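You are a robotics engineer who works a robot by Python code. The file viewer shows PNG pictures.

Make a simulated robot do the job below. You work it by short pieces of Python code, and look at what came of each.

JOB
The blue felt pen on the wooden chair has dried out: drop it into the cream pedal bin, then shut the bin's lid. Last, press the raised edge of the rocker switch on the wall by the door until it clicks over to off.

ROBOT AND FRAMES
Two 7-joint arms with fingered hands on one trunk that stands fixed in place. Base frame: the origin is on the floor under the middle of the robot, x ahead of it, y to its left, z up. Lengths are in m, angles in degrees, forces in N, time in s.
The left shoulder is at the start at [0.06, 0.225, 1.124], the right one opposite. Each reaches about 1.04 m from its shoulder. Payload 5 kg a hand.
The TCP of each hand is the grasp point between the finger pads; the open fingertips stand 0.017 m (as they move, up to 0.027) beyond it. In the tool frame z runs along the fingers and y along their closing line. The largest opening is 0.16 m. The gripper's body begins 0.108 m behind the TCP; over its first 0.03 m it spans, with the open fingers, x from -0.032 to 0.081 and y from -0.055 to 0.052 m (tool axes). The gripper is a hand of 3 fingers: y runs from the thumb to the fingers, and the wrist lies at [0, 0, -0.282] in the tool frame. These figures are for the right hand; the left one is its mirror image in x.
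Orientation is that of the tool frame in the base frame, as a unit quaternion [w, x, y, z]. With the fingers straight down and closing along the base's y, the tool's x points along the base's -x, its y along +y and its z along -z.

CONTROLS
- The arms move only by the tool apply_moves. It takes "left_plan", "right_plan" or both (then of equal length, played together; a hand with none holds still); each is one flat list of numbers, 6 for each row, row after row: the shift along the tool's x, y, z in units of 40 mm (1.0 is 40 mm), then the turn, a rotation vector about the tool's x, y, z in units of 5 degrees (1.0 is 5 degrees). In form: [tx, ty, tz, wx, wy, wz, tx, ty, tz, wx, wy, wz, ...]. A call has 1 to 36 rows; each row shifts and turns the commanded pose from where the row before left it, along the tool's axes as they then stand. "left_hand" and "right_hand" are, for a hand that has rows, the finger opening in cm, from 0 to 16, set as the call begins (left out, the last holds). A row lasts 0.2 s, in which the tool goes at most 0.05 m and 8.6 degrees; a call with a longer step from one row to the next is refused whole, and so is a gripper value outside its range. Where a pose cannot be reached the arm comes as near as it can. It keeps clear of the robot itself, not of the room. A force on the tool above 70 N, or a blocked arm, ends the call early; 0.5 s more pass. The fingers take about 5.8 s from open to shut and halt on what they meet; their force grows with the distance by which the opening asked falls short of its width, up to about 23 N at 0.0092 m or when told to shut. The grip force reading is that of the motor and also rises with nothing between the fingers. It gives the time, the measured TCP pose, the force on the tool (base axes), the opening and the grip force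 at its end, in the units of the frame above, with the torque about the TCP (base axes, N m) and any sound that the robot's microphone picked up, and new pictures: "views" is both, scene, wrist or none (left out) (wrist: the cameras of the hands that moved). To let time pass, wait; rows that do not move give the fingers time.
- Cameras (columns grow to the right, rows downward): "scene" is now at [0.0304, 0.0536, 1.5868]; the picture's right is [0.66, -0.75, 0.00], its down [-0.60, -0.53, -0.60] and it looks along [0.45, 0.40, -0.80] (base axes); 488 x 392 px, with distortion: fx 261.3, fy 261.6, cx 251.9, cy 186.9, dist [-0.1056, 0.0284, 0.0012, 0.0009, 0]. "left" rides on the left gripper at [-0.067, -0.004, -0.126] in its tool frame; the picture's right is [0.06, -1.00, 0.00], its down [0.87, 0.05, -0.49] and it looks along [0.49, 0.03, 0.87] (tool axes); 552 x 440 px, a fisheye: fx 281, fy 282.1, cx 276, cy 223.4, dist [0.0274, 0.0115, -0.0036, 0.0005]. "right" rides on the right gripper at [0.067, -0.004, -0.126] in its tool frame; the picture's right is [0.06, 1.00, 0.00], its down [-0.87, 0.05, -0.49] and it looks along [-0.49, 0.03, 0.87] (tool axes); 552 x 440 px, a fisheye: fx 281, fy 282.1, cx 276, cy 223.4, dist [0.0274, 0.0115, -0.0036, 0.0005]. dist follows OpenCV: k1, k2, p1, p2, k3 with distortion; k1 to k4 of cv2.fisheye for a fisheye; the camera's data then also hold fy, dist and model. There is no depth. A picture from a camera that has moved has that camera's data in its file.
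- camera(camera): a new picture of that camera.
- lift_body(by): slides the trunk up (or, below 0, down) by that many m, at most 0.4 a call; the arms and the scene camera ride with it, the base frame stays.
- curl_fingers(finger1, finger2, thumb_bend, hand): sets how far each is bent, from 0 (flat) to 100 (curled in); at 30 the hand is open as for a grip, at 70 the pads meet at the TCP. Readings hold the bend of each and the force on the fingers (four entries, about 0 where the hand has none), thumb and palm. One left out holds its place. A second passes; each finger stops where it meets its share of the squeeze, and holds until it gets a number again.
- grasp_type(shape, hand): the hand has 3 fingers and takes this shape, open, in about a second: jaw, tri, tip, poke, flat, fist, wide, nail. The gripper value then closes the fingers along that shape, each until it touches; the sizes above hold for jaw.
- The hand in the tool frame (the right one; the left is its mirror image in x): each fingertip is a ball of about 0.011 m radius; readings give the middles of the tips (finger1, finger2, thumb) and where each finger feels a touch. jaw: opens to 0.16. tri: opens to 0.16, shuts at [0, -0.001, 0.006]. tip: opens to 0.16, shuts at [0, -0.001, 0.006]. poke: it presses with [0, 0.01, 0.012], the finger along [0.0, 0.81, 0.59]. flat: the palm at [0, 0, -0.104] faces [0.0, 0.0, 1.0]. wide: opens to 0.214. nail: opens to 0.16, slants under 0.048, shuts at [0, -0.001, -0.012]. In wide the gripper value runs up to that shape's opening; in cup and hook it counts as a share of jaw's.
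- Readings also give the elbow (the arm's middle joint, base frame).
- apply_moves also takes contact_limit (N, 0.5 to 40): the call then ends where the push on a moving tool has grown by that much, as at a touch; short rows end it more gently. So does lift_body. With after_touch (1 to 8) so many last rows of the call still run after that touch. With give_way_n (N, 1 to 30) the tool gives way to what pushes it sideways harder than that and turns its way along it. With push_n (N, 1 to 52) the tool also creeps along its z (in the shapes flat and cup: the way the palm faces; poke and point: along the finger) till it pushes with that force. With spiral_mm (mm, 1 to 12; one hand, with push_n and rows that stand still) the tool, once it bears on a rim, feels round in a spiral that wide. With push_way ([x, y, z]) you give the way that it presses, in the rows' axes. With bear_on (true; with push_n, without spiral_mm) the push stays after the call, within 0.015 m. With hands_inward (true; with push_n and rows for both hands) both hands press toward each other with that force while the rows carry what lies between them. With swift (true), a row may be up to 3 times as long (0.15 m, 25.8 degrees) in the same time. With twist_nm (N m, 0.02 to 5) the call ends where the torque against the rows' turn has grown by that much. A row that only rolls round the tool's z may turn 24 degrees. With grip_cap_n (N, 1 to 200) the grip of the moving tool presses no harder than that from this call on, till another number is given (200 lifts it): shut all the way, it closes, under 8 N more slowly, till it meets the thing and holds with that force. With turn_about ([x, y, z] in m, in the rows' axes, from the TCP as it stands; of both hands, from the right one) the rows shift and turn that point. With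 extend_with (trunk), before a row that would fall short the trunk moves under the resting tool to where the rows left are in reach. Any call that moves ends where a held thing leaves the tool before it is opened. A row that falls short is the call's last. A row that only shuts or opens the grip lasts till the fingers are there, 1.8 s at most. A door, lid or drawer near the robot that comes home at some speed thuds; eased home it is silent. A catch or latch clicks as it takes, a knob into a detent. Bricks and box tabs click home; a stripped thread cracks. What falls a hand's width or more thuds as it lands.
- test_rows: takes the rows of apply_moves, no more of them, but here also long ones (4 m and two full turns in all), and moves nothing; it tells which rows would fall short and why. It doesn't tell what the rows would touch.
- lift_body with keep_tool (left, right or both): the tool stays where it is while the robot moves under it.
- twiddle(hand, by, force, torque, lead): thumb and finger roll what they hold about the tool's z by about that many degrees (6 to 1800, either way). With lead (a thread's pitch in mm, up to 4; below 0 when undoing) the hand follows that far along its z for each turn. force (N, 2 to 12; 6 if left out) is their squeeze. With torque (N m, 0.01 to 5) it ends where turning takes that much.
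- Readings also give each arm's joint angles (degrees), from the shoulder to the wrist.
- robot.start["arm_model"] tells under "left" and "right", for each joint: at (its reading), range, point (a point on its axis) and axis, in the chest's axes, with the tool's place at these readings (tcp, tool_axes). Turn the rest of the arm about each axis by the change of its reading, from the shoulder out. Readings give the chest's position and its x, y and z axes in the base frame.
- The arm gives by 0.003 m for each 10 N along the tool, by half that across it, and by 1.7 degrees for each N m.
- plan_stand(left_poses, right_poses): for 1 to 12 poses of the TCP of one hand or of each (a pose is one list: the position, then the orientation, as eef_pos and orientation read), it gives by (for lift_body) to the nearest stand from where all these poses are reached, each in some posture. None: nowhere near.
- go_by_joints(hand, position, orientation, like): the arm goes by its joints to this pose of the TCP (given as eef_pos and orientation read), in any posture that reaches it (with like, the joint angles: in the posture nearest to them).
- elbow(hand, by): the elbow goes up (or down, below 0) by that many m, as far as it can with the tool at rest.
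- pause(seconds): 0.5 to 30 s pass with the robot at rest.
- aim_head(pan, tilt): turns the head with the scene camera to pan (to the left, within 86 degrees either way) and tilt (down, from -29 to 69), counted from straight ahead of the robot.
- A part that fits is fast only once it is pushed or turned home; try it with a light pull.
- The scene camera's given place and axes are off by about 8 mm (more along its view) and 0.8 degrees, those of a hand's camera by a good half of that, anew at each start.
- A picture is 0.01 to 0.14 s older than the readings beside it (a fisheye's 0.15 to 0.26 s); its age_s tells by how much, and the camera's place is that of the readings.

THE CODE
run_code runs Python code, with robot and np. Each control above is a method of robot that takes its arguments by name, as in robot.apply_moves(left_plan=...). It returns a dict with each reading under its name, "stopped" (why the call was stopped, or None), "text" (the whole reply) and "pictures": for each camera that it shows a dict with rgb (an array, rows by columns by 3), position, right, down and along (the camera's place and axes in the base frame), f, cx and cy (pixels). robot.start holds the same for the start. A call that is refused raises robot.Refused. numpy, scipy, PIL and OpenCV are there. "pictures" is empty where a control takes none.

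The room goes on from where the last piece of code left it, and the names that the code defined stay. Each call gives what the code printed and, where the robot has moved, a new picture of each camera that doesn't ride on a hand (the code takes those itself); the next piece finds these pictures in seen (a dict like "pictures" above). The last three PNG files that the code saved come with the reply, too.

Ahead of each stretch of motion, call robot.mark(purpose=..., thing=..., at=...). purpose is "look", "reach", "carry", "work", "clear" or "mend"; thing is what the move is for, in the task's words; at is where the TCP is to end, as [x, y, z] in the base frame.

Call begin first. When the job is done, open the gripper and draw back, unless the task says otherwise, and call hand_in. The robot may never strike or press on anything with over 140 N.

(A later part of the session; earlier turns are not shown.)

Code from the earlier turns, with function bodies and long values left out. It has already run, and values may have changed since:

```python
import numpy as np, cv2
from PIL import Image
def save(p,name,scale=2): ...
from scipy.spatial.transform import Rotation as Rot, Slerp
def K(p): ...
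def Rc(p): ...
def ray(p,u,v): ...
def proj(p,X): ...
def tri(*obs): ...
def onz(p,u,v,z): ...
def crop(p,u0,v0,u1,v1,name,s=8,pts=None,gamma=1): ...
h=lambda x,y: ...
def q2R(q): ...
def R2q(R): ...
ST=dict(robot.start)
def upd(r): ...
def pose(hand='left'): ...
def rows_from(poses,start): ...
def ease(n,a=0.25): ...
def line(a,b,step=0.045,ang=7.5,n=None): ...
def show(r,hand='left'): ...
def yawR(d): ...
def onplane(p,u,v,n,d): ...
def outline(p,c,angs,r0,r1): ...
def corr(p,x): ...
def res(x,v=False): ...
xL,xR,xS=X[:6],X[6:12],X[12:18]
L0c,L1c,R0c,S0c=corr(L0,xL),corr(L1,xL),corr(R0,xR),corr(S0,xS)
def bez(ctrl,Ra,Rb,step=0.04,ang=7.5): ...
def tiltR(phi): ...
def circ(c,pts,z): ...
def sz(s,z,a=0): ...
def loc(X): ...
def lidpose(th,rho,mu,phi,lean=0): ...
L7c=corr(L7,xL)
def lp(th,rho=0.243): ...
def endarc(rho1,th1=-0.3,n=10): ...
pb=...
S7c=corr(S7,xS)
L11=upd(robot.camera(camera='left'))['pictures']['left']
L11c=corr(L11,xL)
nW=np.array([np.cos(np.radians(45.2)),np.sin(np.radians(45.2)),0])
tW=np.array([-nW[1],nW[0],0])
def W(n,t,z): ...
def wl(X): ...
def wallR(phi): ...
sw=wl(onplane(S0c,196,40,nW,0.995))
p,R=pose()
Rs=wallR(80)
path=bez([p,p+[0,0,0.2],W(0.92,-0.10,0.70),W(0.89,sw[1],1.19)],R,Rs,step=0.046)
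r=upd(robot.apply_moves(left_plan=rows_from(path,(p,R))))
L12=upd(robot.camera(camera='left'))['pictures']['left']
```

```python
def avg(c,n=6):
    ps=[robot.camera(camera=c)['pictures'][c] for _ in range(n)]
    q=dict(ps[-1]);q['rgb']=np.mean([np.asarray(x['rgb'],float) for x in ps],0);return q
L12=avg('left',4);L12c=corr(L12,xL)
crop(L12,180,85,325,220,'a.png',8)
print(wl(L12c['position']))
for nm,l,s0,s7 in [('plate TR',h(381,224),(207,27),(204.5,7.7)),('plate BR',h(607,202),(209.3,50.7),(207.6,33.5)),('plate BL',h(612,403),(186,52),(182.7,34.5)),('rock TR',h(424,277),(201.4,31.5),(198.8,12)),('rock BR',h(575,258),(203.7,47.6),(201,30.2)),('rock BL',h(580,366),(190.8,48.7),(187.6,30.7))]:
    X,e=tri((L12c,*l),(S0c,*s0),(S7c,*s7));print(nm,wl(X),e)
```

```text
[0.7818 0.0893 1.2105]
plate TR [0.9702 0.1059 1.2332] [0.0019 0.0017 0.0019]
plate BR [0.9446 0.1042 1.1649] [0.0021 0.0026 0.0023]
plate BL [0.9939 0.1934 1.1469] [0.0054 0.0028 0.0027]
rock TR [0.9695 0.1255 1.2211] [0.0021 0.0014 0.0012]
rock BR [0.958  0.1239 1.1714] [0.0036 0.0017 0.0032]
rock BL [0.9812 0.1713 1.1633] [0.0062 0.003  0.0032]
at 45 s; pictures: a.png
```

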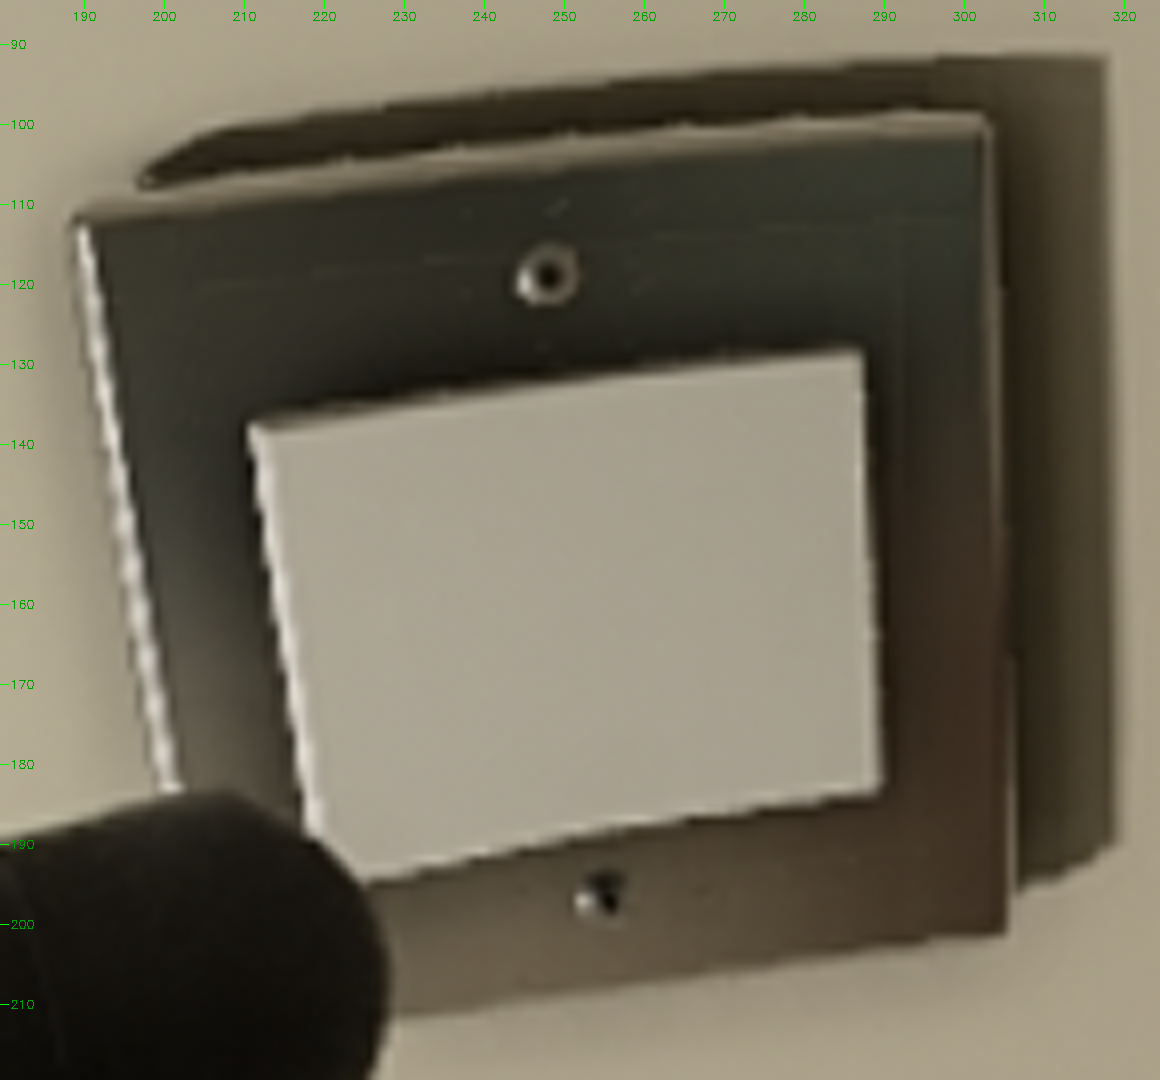

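```python
from scipy.ndimage import map_coordinates
def rect(c,n,name,t0=0.155,z0=1.19,half=0.06,N=900):
    g=np.linspace(half,-half,N);T_,Z_=np.meshgrid(t0+g,z0+g)
    X=nW*n+T_.reshape(-1,1)*tW+Z_.reshape(-1,1)*np.array([0,0,1.])
    uv=proj(c,X).reshape(N,N,2).astype(np.float32)
    a=cv2.remap(np.asarray(c['rgb']).astype(np.uint8),uv[...,0],uv[...,1],cv2.INTER_CUBIC)
    if name: Image.fromarray(a).save(name)
    return a
rect(L12c,0.995,'a.png')
g=np.asarray(L12['rgb'])[:,:,1]
def edge(g,u,v0,v1):
    v=np.arange(v0,v1,.05);s=map_coordinates(g,[v,np.full_like(v,u)],order=1);th=(s[:10].mean()+s[-10:].mean())/2
    return v[np.argmax((s>th)!=(s[0]>th))]
for u in range(228,290,8):
    vv=194-(u-228)*0.19;v=edge(g,u,vv-4,vv+4);print(u,round(v,1),wl(onplane(L12c,u,v,nW,0.995)))
for n in [0.97,0.98,0.99,1.0]:
    print(n,'L',[wl(onplane(L12c,*q,nW,n))[1:] for q in [(189.5,112.3),(303.3,100.8),(306.3,201.5)]],'S',[wl(onplane(S0c,*q,nW,n))[1:] for q in [(207,27),(209.3,50.7),(186,52),(181.6,28.5)]])
    print('   rocker',[wl(onplane(L12c,*q,nW,n-0.005))[1:] for q in [(211,138.5),(287,128.3),(289.5,183)]])
print('skirting foot',[wl(onz(L7c,*h(*q),0)) for q in [(316,312),(274,200),(225,20)]],[wl(onz(L11c,*h(*q),0)) for q in [(520,590),(545,690)]])
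```

```text
228 194.3 [0.995  0.175  1.2164]
236 192.6 [0.995  0.1745 1.2098]
244 190.5 [0.995  0.1736 1.2031]
252 189.0 [0.995  0.1732 1.1965]
260 187.7 [0.995  0.1729 1.1899]
268 186.4 [0.995  0.1727 1.1833]
276 185.3 [0.995  0.1726 1.1766]
284 184.0 [0.995  0.1723 1.1699]
0.97 L [array([0.1042, 1.2337]), array([0.1042, 1.1583]), array([0.1789, 1.158 ])] S [array([0.1067, 1.2348]), array([0.1088, 1.1553]), array([0.1901, 1.1552]), array([0.1898, 1.2345])]
   rocker [array([0.1226, 1.2217]), array([0.1214, 1.1715]), array([0.1604, 1.1716])]
0.98 L [array([0.105, 1.235]), array([0.105 , 1.1555]), array([0.1836, 1.1552])] S [array([0.1077, 1.2311]), array([0.1099, 1.1507]), array([0.1921, 1.1506]), array([0.1918, 1.2308])]
   rocker [array([0.1245, 1.2223]), array([0.1232, 1.1694]), array([0.1643, 1.1694])]
0.99 L [array([0.1058, 1.2362]), array([0.1057, 1.1528]), array([0.1884, 1.1524])] S [array([0.1088, 1.2274]), array([0.111 , 1.1461]), array([0.1941, 1.146 ]), array([0.1938, 1.2271])]
   rocker [array([0.1263, 1.223 ]), array([0.1249, 1.1673]), array([0.1682, 1.1673])]
1.0 L [array([0.1066, 1.2374]), array([0.1065, 1.15  ]), array([0.1931, 1.1497])] S [array([0.1099, 1.2237]), array([0.1121, 1.1415]), array([0.1961, 1.1414]), array([0.1958, 1.2234])]
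   rocker [array([0.1281, 1.2236]), array([0.1267, 1.1651]), array([0.172 , 1.1652])]
skirting foot [array([ 1.0059, -0.1999,  0.    ]), array([ 1.0081, -0.3582,  0.    ]), array([ 1.    , -0.6074,  0.    ])] [array([0.9859, 0.3459, 0.    ]), array([0.9943, 0.6141, 0.    ])]
at 45 s; pictures: a.png
```

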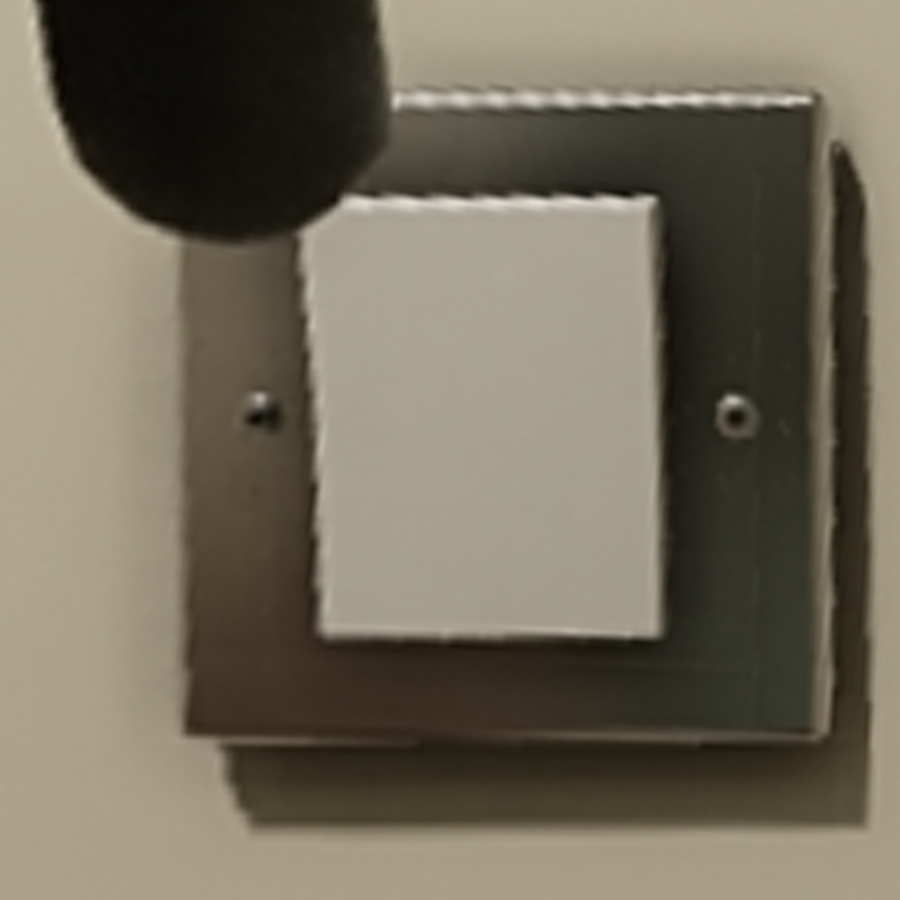

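```python
r=upd(robot.grasp_type(shape='poke',hand='left'));show(r);print(r['left_bend'])
L13=upd(robot.camera(camera='left'))['pictures']['left'];L13c=corr(L13,xL)
p,R=pose();tips=p+R.apply(np.array(ST['left_fingertips']));print([wl(t) for t in tips])
crop(L13,0,0,552,440,'a.png',2,pts=proj(L13c,np.r_[tips,[W(0.986,0.148,1.213)]]),gamma=.7)
```

```text
stopped: None
  eef_pos [0.5203, 0.7428, 1.1867]
  orientation [0.246, 0.295, 0.709, 0.592]
  ft_force [-0.2, -0.4, -0.1]
  wrist_torque [-0.01, -0.02, 0.02]
  finger_gap 0.0
  grip_force 0.0
  finger forces [0.0, 0.0, 0.0, 0.0, 0.0, 0.0]
  fingertips [[-0.0143, 0.023, -0.0203], [0.015, 0.0246, -0.0202], [-0.0002, 0.0273, -0.0179]]
  joint angles [-18.8, -3.5, -59.0, 119.2, 19.4, -37.2, -16.3]
  elbow [0.0666, 0.3931, 1.429]
  clock 47.1 chest [-0.0007, 0.0003, 1.0625]
  other: {}
[71.0, 71.0, 100.0]
[array([0.8777, 0.14  , 1.2129]), array([0.8783, 0.1693, 1.2145]), array([0.881 , 0.1541, 1.2168])]
at 47 s; pictures: scene, a.png
```

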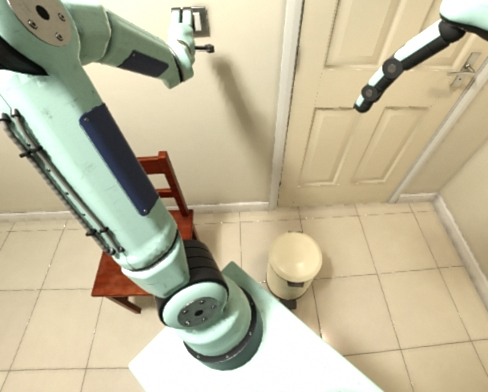

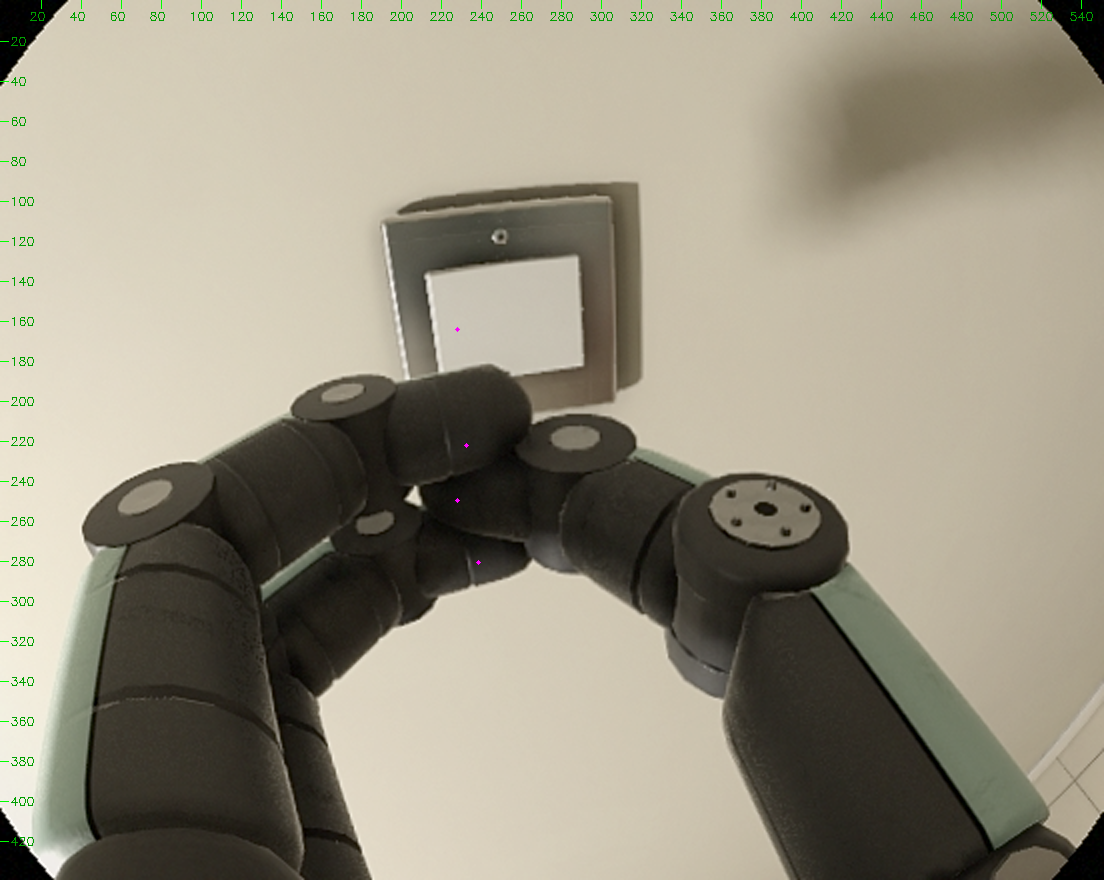

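```python
r=upd(robot.camera(camera='left'));L13=r['pictures']['left'];L13c=corr(L13,xL);print(r['text'])
p,R=pose();tips=p+R.apply(np.array(ST['left_fingertips']));print([wl(t) for t in tips])
crop(L13,0,0,552,440,'a.png',2,pts=proj(L13c,np.r_[tips,[W(0.986,0.148,1.213)],[p+R.apply([0,0.01,0.012])]]),gamma=.7)
```

```text
taken
[array([0.8777, 0.14  , 1.2129]), array([0.8783, 0.1693, 1.2145]), array([0.881 , 0.1541, 1.2168])]
at 47 s; pictures: a.png
```

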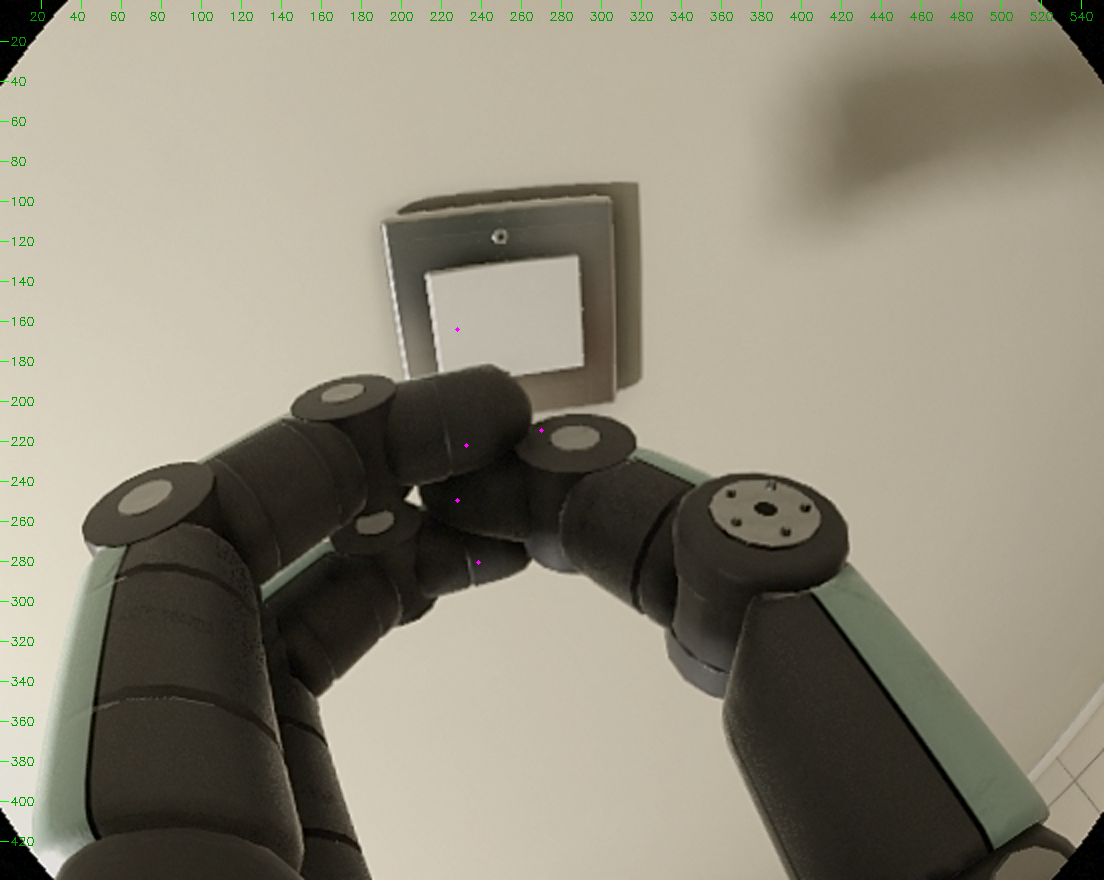

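```python
r=upd(robot.pause(seconds=0.5));print(r['text'])
crop(L13,130,160,380,340,'a.png',4,gamma=.5)
```

```text
clock: 47.6
left_eef_pos: [0.5204, 0.7429, 1.1867]
left_orientation: [0.246, 0.295, 0.709, 0.592]
left_ft_force: [0.0, 0.9, 0.2]
left_mean force: [0.08, 0.1, 0.21]
left_wrist_torque: [0.02, 0.0, 0.0]
left_finger_gap: 0.0
left_grip_force: 0.1
left_shape: poke
left_bend: [71.0, 71.0, 100.0]
left_finger forces: [0.0, 0.0, 0.0, 0.1, 0.0, 0.1]
left_fingertips: [[-0.0147, 0.0237, -0.0227], [0.0154, 0.0253, -0.0249], [-0.0002, 0.0284, -0.0222]]
left_joint angles: [-18.8, -3.5, -59.0, 119.1, 19.4, -37.2, -16.3]
left_elbow: [0.0666, 0.3931, 1.429]
right_eef_pos: [0.3651, 0.0443, 1.321]
right_orientation: [-0.001, 0.0, 1.0, 0.0]
right_ft_force: [-1.4, -0.1, -0.4]
right_mean force: [0.06, -0.11, 0.22]
right_wrist_torque: [0.0, 0.03, 0.01]
right_finger_gap: 0.1601
right_grip_force: 0.1
right_shape: jaw
right_bend: [30.0, 30.0, 30.0]
right_finger forces: [0.2, 0.0, 0.0, 0.0, 0.0, 0.0]
right_fingertips: [[0.0153, 0.0903, 0.0076], [-0.0145, 0.0909, 0.0074], [0.0002, -0.0922, 0.0047]]
right_joint angles: [-65.6, 21.9, -16.2, 66.1, -60.0, 138.4, -94.5]
right_elbow: [0.1457, -0.1955, 1.4533]
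trunk travel left (down, up): [-0.451, 0.139]
chest position: [-0.0007, 0.0004, 1.0625]
chest axes: [[1.0, 0.0, 0.0], [0.0, 1.0, -0.0001], [0.0, 0.0001, 1.0]]
head pan, tilt: [41.5, 52.9]
at 48 s; pictures: scene, a.png
```

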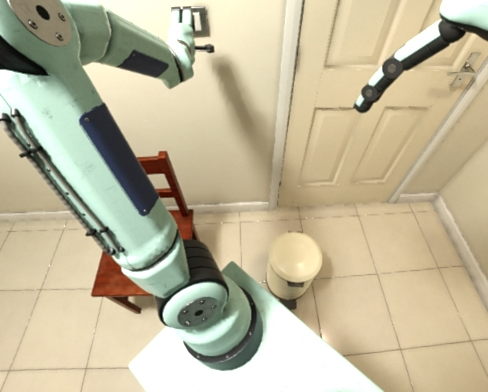

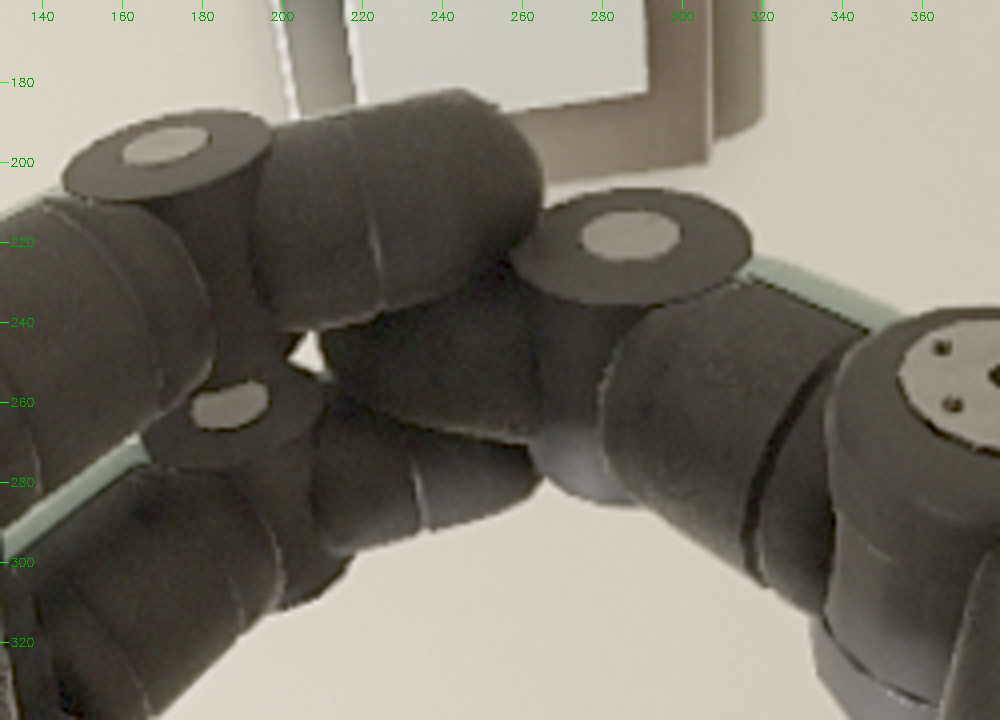

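```python
r=upd(robot.camera(camera='left'));L14=r['pictures']['left'];L14c=corr(L14,xL)
p,R=pose();tips=p+R.apply(np.array(ST['left_fingertips']))
crop(L14,0,0,552,440,'a.png',2,pts=proj(L14c,np.r_[tips,[p+R.apply([0,0.01,0.012])]]),gamma=.6)
print(robot.test_rows(left_plan=[0.]*6)['text'])
```

```text
every row is in reach
left fingertips at the last pose, as now bent (base frame): [[0.518, 0.718, 1.214], [0.497, 0.738, 1.215], [0.51, 0.73, 1.218]]
at 48 s; pictures: scene, a.png
```

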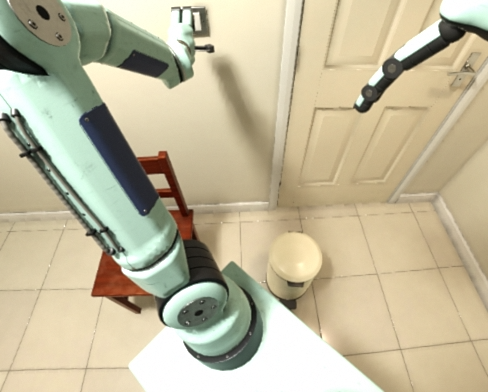

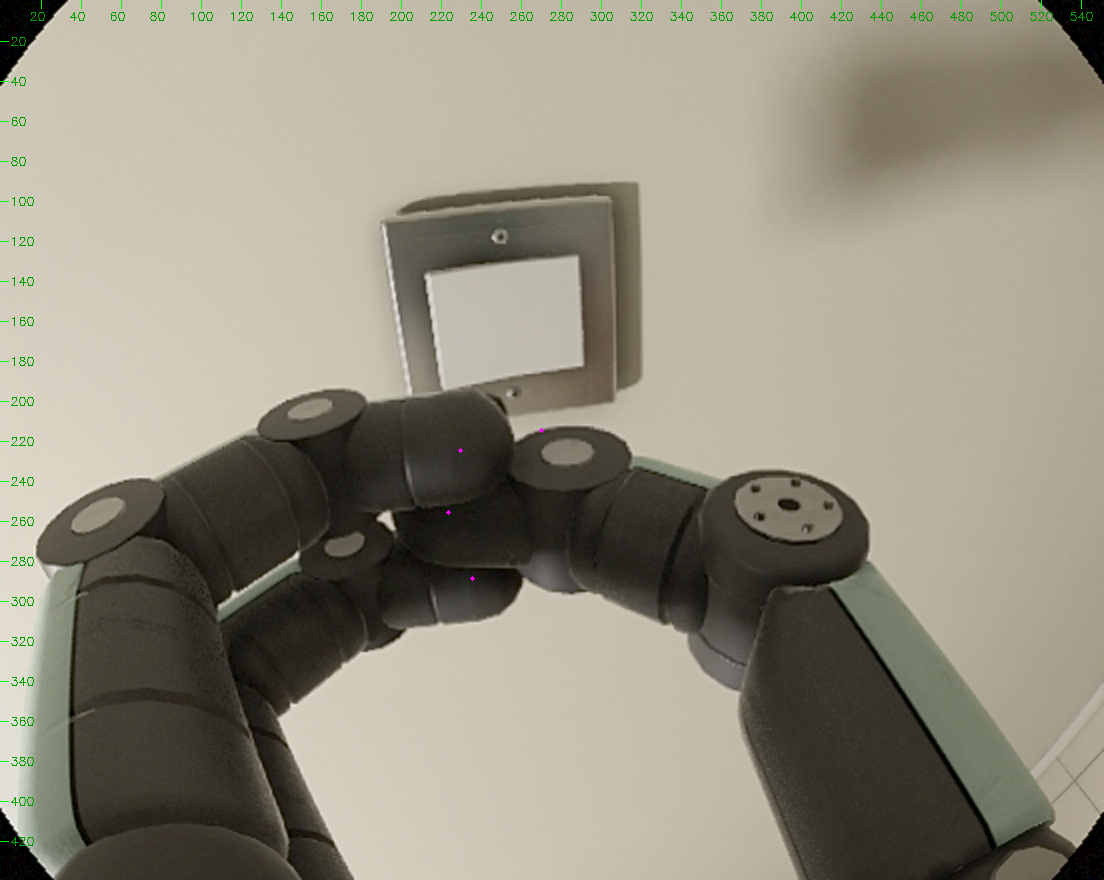

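```python
tgt=W(0.945,0.148,1.213)-Rs.apply([0,0.001,0.0055])
r=upd(robot.apply_moves(left_plan=rows_from(line(pose(),(tgt,Rs),n=7),pose()),left_hand=16));show(r);print(r['left_bend'],r['left_shape'])
r=upd(robot.camera(camera='left'));L15=r['pictures']['left'];L15c=corr(L15,xL)
p,R=pose();tips=p+R.apply(np.array(ST['left_fingertips']));print([wl(t) for t in tips])
crop(L15,0,0,552,440,'a.png',2,pts=proj(L15c,np.r_[tips,[W(0.986,0.148,1.213)]]),gamma=.7)
```

```text
stopped: None
  eef_pos [0.5581, 0.7692, 1.214]
  orientation [0.244, 0.29, 0.708, 0.596]
  ft_force [1.1, -0.1, -0.2]
  wrist_torque [-0.02, 0.02, -0.03]
  finger_gap 0.0
  grip_force 0.1
  finger forces [0.1, 0.0, 0.0, 0.1, 0.0, 0.0]
  fingertips [[-0.0146, 0.0257, -0.0244], [0.014, 0.027, -0.0237], [0.0003, 0.0277, -0.0217]]
  joint angles [-16.7, 4.2, -60.0, 109.3, 14.5, -30.0, -9.1]
  elbow [0.1166, 0.3759, 1.4307]
  clock 49.5 chest [-0.0007, 0.0004, 1.0625]
  other: {"left joints allow a turn about the tool's z of": [330.0, -180.0]}
[71.0, 70.0, 100.0] poke
[array([0.9195, 0.1313, 1.2435]), array([0.9202, 0.1599, 1.2446]), array([0.9224, 0.1462, 1.245 ])]
at 49 s; pictures: scene, a.png
```

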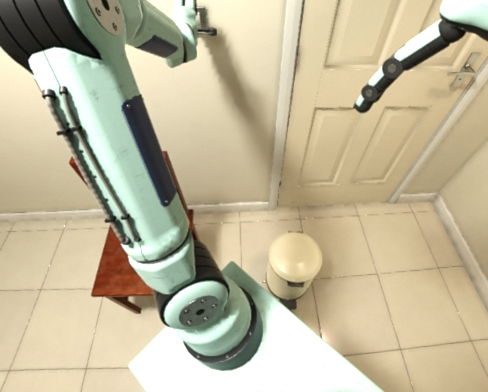

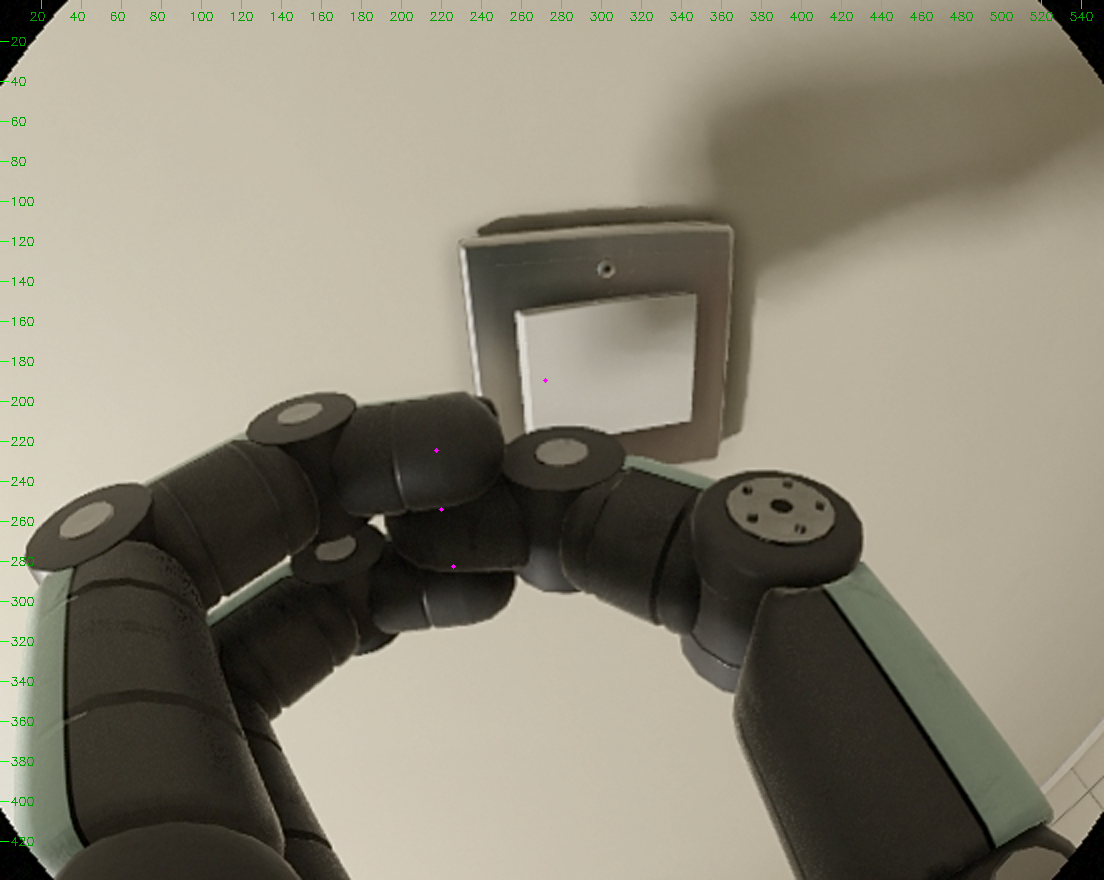

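```python
r=upd(robot.curl_fingers(thumb_bend=70,hand='left'));show(r);print(r['left_bend'],r['left_shape'])
import time;time.sleep(0.5)
r=upd(robot.camera(camera='left'));L16=r['pictures']['left'];L16c=corr(L16,xL)
p,R=pose();tips=p+R.apply(np.array(ST['left_fingertips']));print([wl(t) for t in tips])
crop(L16,0,0,552,440,'a.png',2,pts=proj(L16c,np.r_[tips,[W(0.986,0.148,1.213)]]),gamma=.7)
crop(L15,220,95,385,240,'b.png',7)
for nm,a,b in [('plate TR',(189.5,112.3),h(462,243)),('plate BR',(303.3,100.8),h(731,229)),('plate BL',(306.3,201.5),h(718,458)),('screw',(247.8,118.8),h(606,269)),('rock TR',(211,138.5),h(517,314)),('rock BR',(287,128.3),h(696,293)),('rock BL',(289.5,183),h(692,420))]:
    X,e=tri((L12c,*a),(L15c,*b));print(nm,wl(X),e,wl(onplane(L15c,*b,nW,0.992)))
```

```text
stopped: None
  eef_pos [0.558, 0.7692, 1.214]
  orientation [0.244, 0.29, 0.708, 0.596]
  ft_force [-0.1, 1.0, -1.5]
  wrist_torque [0.01, 0.03, 0.03]
  finger_gap 0.001
  grip_force 0.0
  finger forces [0.0, 0.1, 0.0, 0.1, 0.0, 0.0]
  fingertips [[-0.0156, 0.0241, -0.0284], [0.0151, 0.0263, -0.0282], [0.0001, 0.0293, -0.0269]]
  joint angles [-16.7, 4.2, -60.0, 109.4, 14.5, -30.1, -9.1]
  elbow [0.1166, 0.3759, 1.4307]
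  clock 50.5 chest [-0.0006, 0.0004, 1.0625]
  other: {'left_mean force': [-0.03, -0.12, 0.05], 'right_mean force': [0.05, 0.04, -0.02]}
[72.0, 72.0, 100.0] fingers
[array([0.9152, 0.1304, 1.2426]), array([0.9156, 0.1611, 1.2447]), array([0.9175, 0.1461, 1.2475])]
plate TR [0.9771 0.1037 1.2341] [0.0012 0.0012] [0.992  0.1047 1.2335]
plate BR [0.9826 0.1047 1.1547] [0.0005 0.0005] [0.992  0.1056 1.1497]
plate BL [0.9826 0.1841 1.1541] [0.0009 0.0009] [0.992  0.1895 1.1487]
screw [0.9762 0.1137 1.1957] [0.0005 0.0005] [0.992  0.1165 1.1913]
rock TR [0.9724 0.1232 1.2217] [0.0009 0.0009] [0.992  0.1279 1.2193]
rock BR [0.976  0.1226 1.1689] [0.0008 0.0008] [0.992  0.1261 1.1614]
rock BL [0.9743 0.1632 1.1691] [0.001 0.001] [0.992  0.1719 1.1607]
at 51 s; pictures: scene, a.png, b.png
```

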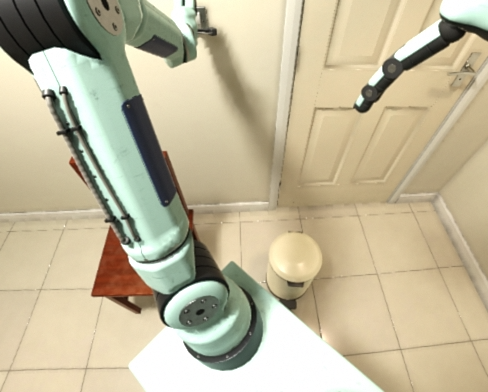

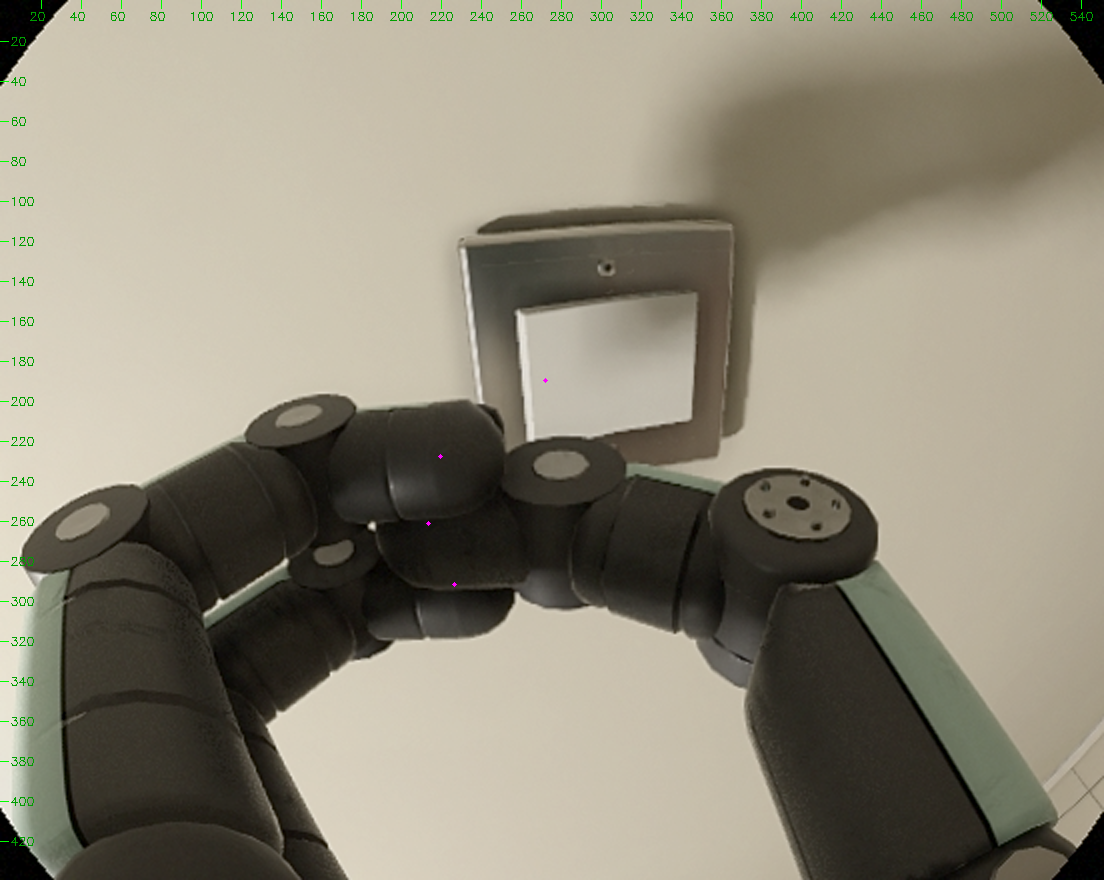

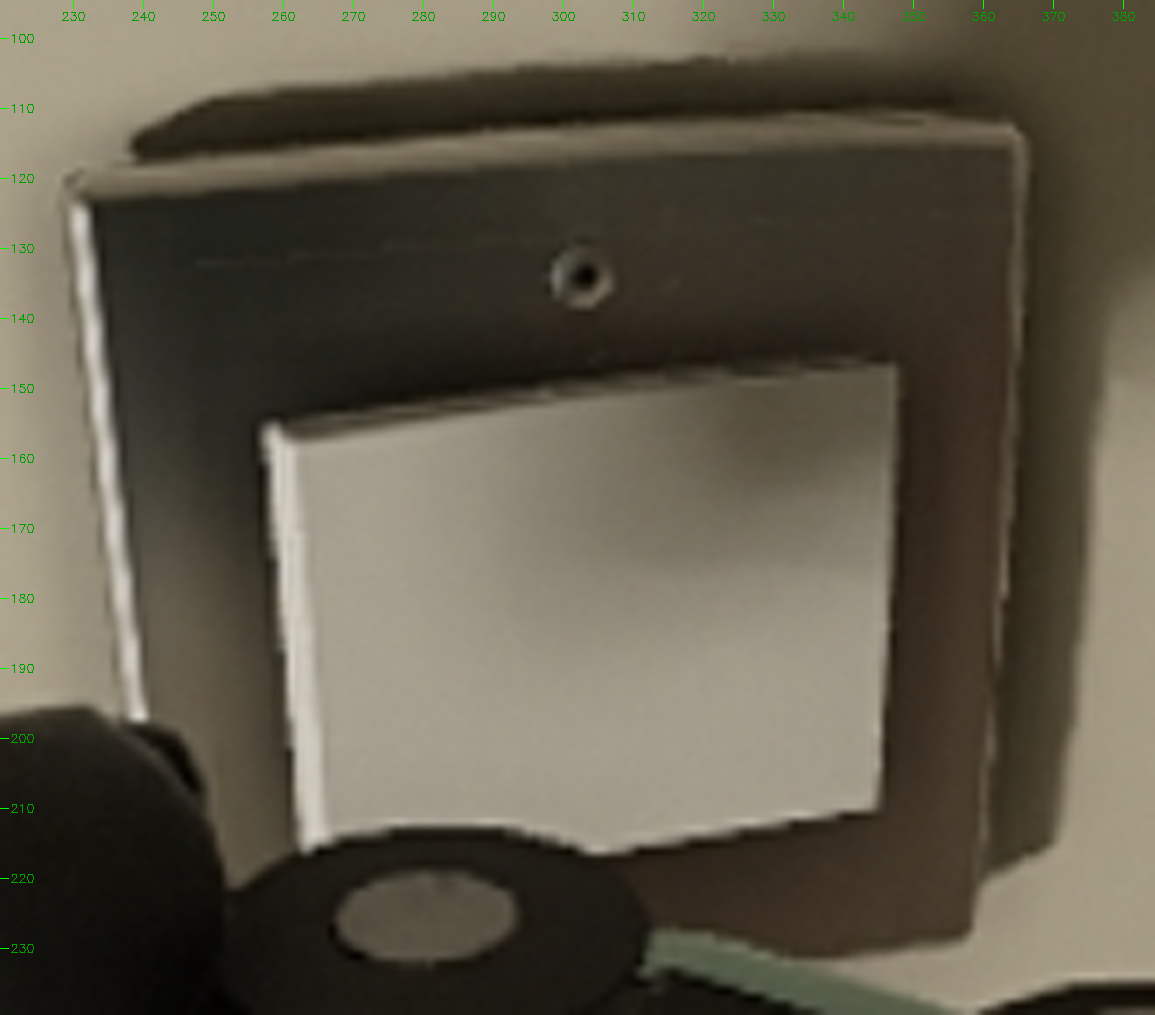

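```python
robot.mark(purpose='mend',thing='rocker switch',at=[float(x) for x in pose()[0]])
r=upd(robot.curl_fingers(finger1=62,finger2=62,thumb_bend=50,hand='left'));show(r);print(r['left_bend'],r['left_shape'])
time.sleep(0.5)
r=upd(robot.camera(camera='left'));L17=r['pictures']['left'];L17c=corr(L17,xL)
p,R=pose();tips=p+R.apply(np.array(ST['left_fingertips']));print([wl(t) for t in tips])
crop(L17,0,0,552,440,'a.png',2,pts=proj(L17c,np.r_[tips,[W(0.974,0.144,1.213)]]),gamma=.7)
print(robot.test_rows(left_plan=[0.]*6)['text'])
```

```text
stopped: None
  eef_pos [0.558, 0.7692, 1.214]
  orientation [0.244, 0.29, 0.708, 0.596]
  ft_force [0.8, 0.9, -0.6]
  wrist_torque [-0.01, -0.01, 0.01]
  finger_gap 0.001
  grip_force 0.0
  finger forces [0.0, 0.1, 0.1, 0.1, 0.1, 0.1]
  fingertips [[-0.0146, 0.0211, -0.0206], [0.0154, 0.0225, -0.0212], [-0.0004, 0.0259, -0.0205]]
  joint angles [-16.7, 4.2, -60.0, 109.4, 14.5, -30.1, -9.1]
  elbow [0.1166, 0.3759, 1.4307]
  clock 51.8 chest [-0.0006, 0.0004, 1.0625]
  other: {'left_mean force': [0.13, -0.18, 0.04], 'right_mean force': [0.03, -0.02, 0.1]}
[72.0, 72.0, 100.0] fingers
[array([0.9224, 0.1314, 1.2383]), array([0.9219, 0.1614, 1.2398]), array([0.9232, 0.1456, 1.243 ])]
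every row is in reach
left fingertips at the last pose, as now bent (base frame): [[0.556, 0.747, 1.237], [0.535, 0.768, 1.238], [0.546, 0.759, 1.242]]
at 52 s; pictures: scene, a.png
```

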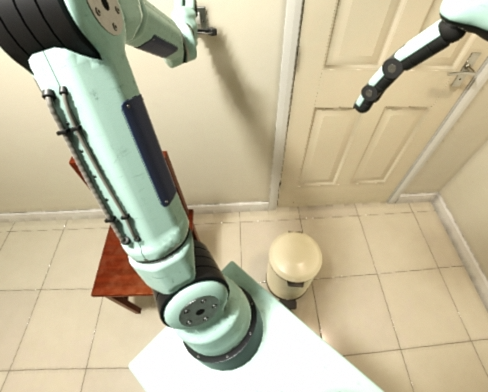

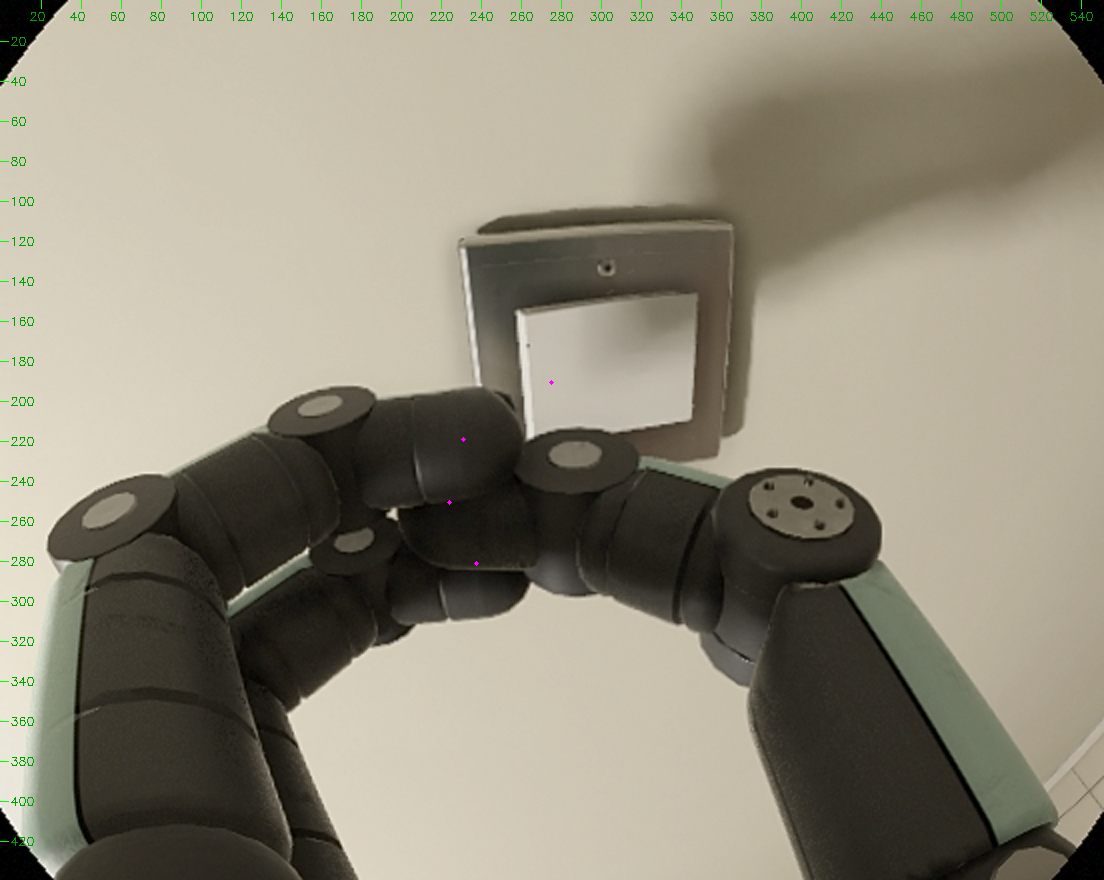

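```python
tgt=W(0.925,0.144,1.188)
robot.mark(purpose='mend',thing='rocker switch',at=[float(x) for x in tgt])
r=upd(robot.apply_moves(left_plan=rows_from(line(pose(),(tgt,Rs),n=5),pose()),grip_cap_n=200));show(r);print(r['left_bend'],r['left_shape'])
time.sleep(0.5)
r=upd(robot.camera(camera='left'));L18=r['pictures']['left'];L18c=corr(L18,xL)
p,R=pose();tips=p+R.apply(np.array(ST['left_fingertips']));print([wl(t) for t in tips])
crop(L18,0,0,552,440,'a.png',2,pts=proj(L18c,np.r_[tips,[W(0.974,0.144,1.213)]]),gamma=.7)
```

```text
stopped: None
  eef_pos [0.5485, 0.7583, 1.1864]
  orientation [0.245, 0.291, 0.707, 0.596]
  ft_force [-0.1, 0.3, 0.0]
  wrist_torque [0.03, -0.02, 0.01]
  finger_gap 0.001
  grip_force 0.2
  finger forces [0.0, 0.0, 0.0, 0.1, 0.1, 0.1]
  fingertips [[-0.0146, 0.0023, -0.0123], [0.0149, 0.003, -0.0123], [-0.0001, 0.0068, -0.0114]]
  joint angles [-15.3, 4.6, -59.4, 114.0, 13.8, -35.7, -5.0]
  elbow [0.1185, 0.3777, 1.4315]
  clock 53.3 chest [-0.0008, 0.0003, 1.0625]
  other: {"left joints allow a turn about the tool's z of": [330.0, -180.0]}
[77.0, 77.0, 77.0] fingers
[array([0.9128, 0.1305, 1.1907]), array([0.9129, 0.16  , 1.1914]), array([0.9145, 0.145 , 1.195 ])]
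at 53 s; pictures: scene, a.png
```

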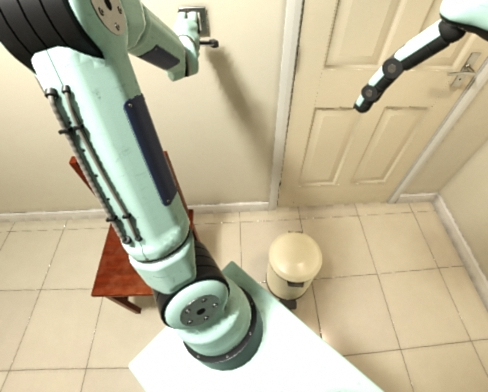

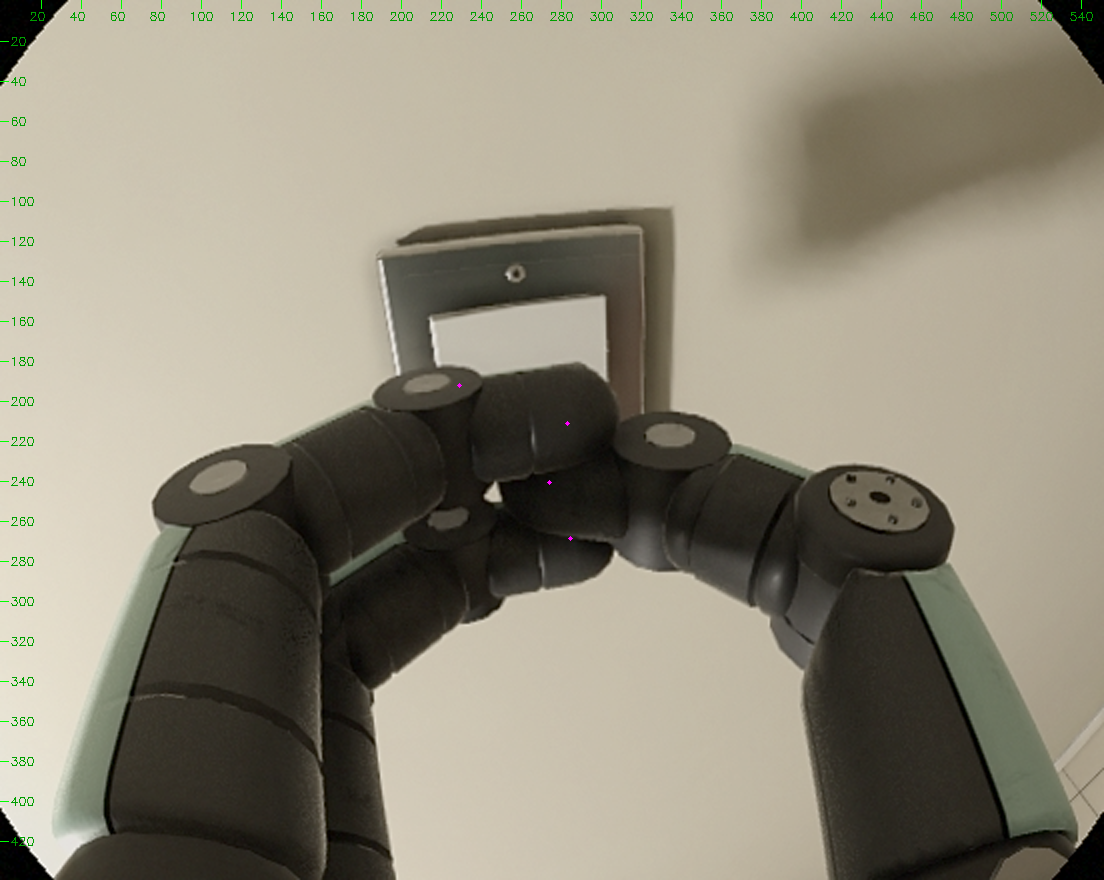

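```python
r=upd(robot.grasp_type(shape='jaw',hand='left'));show(r);print(r['left_bend'],r['left_shape'])
time.sleep(0.5)
r=upd(robot.camera(camera='left'));L19=r['pictures']['left'];L19c=corr(L19,xL)
p,R=pose();tips=p+R.apply(np.array(ST['left_fingertips']));print([wl(t) for t in tips])
crop(L19,0,0,552,440,'a.png',2,pts=proj(L19c,np.r_[tips,[W(0.974,0.144,1.213)]]),gamma=.7)
print(robot.test_rows(left_plan=[0.]*6)['text'])
```

```text
stopped: None
  eef_pos [0.5487, 0.7586, 1.1867]
  orientation [0.244, 0.291, 0.708, 0.595]
  ft_force [0.1, 0.6, 0.4]
  wrist_torque [0.0, 0.02, 0.02]
  finger_gap 0.1599
  grip_force 0.0
  finger forces [0.0, 0.1, 0.0, 0.1, 0.0, 0.1]
  fingertips [[-0.0153, 0.0845, 0.0087], [0.0152, 0.0831, 0.01], [0.0001, -0.0911, 0.0062]]
  joint angles [-15.3, 4.6, -59.4, 113.9, 13.7, -35.6, -5.0]
  elbow [0.1185, 0.3777, 1.4315]
  clock 54.2 chest [-0.0006, 0.0003, 1.0625]
  other: {}
[33.0, 33.0, 24.0] jaw
[array([0.9481, 0.1299, 1.2684]), array([0.9491, 0.1604, 1.2668]), array([0.9153, 0.1453, 1.0959])]
every row is in reach
left fingertips at the last pose, as now bent (base frame): [[0.576, 0.764, 1.268], [0.555, 0.785, 1.267], [0.542, 0.751, 1.095]]
at 54 s; pictures: scene, a.png
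```

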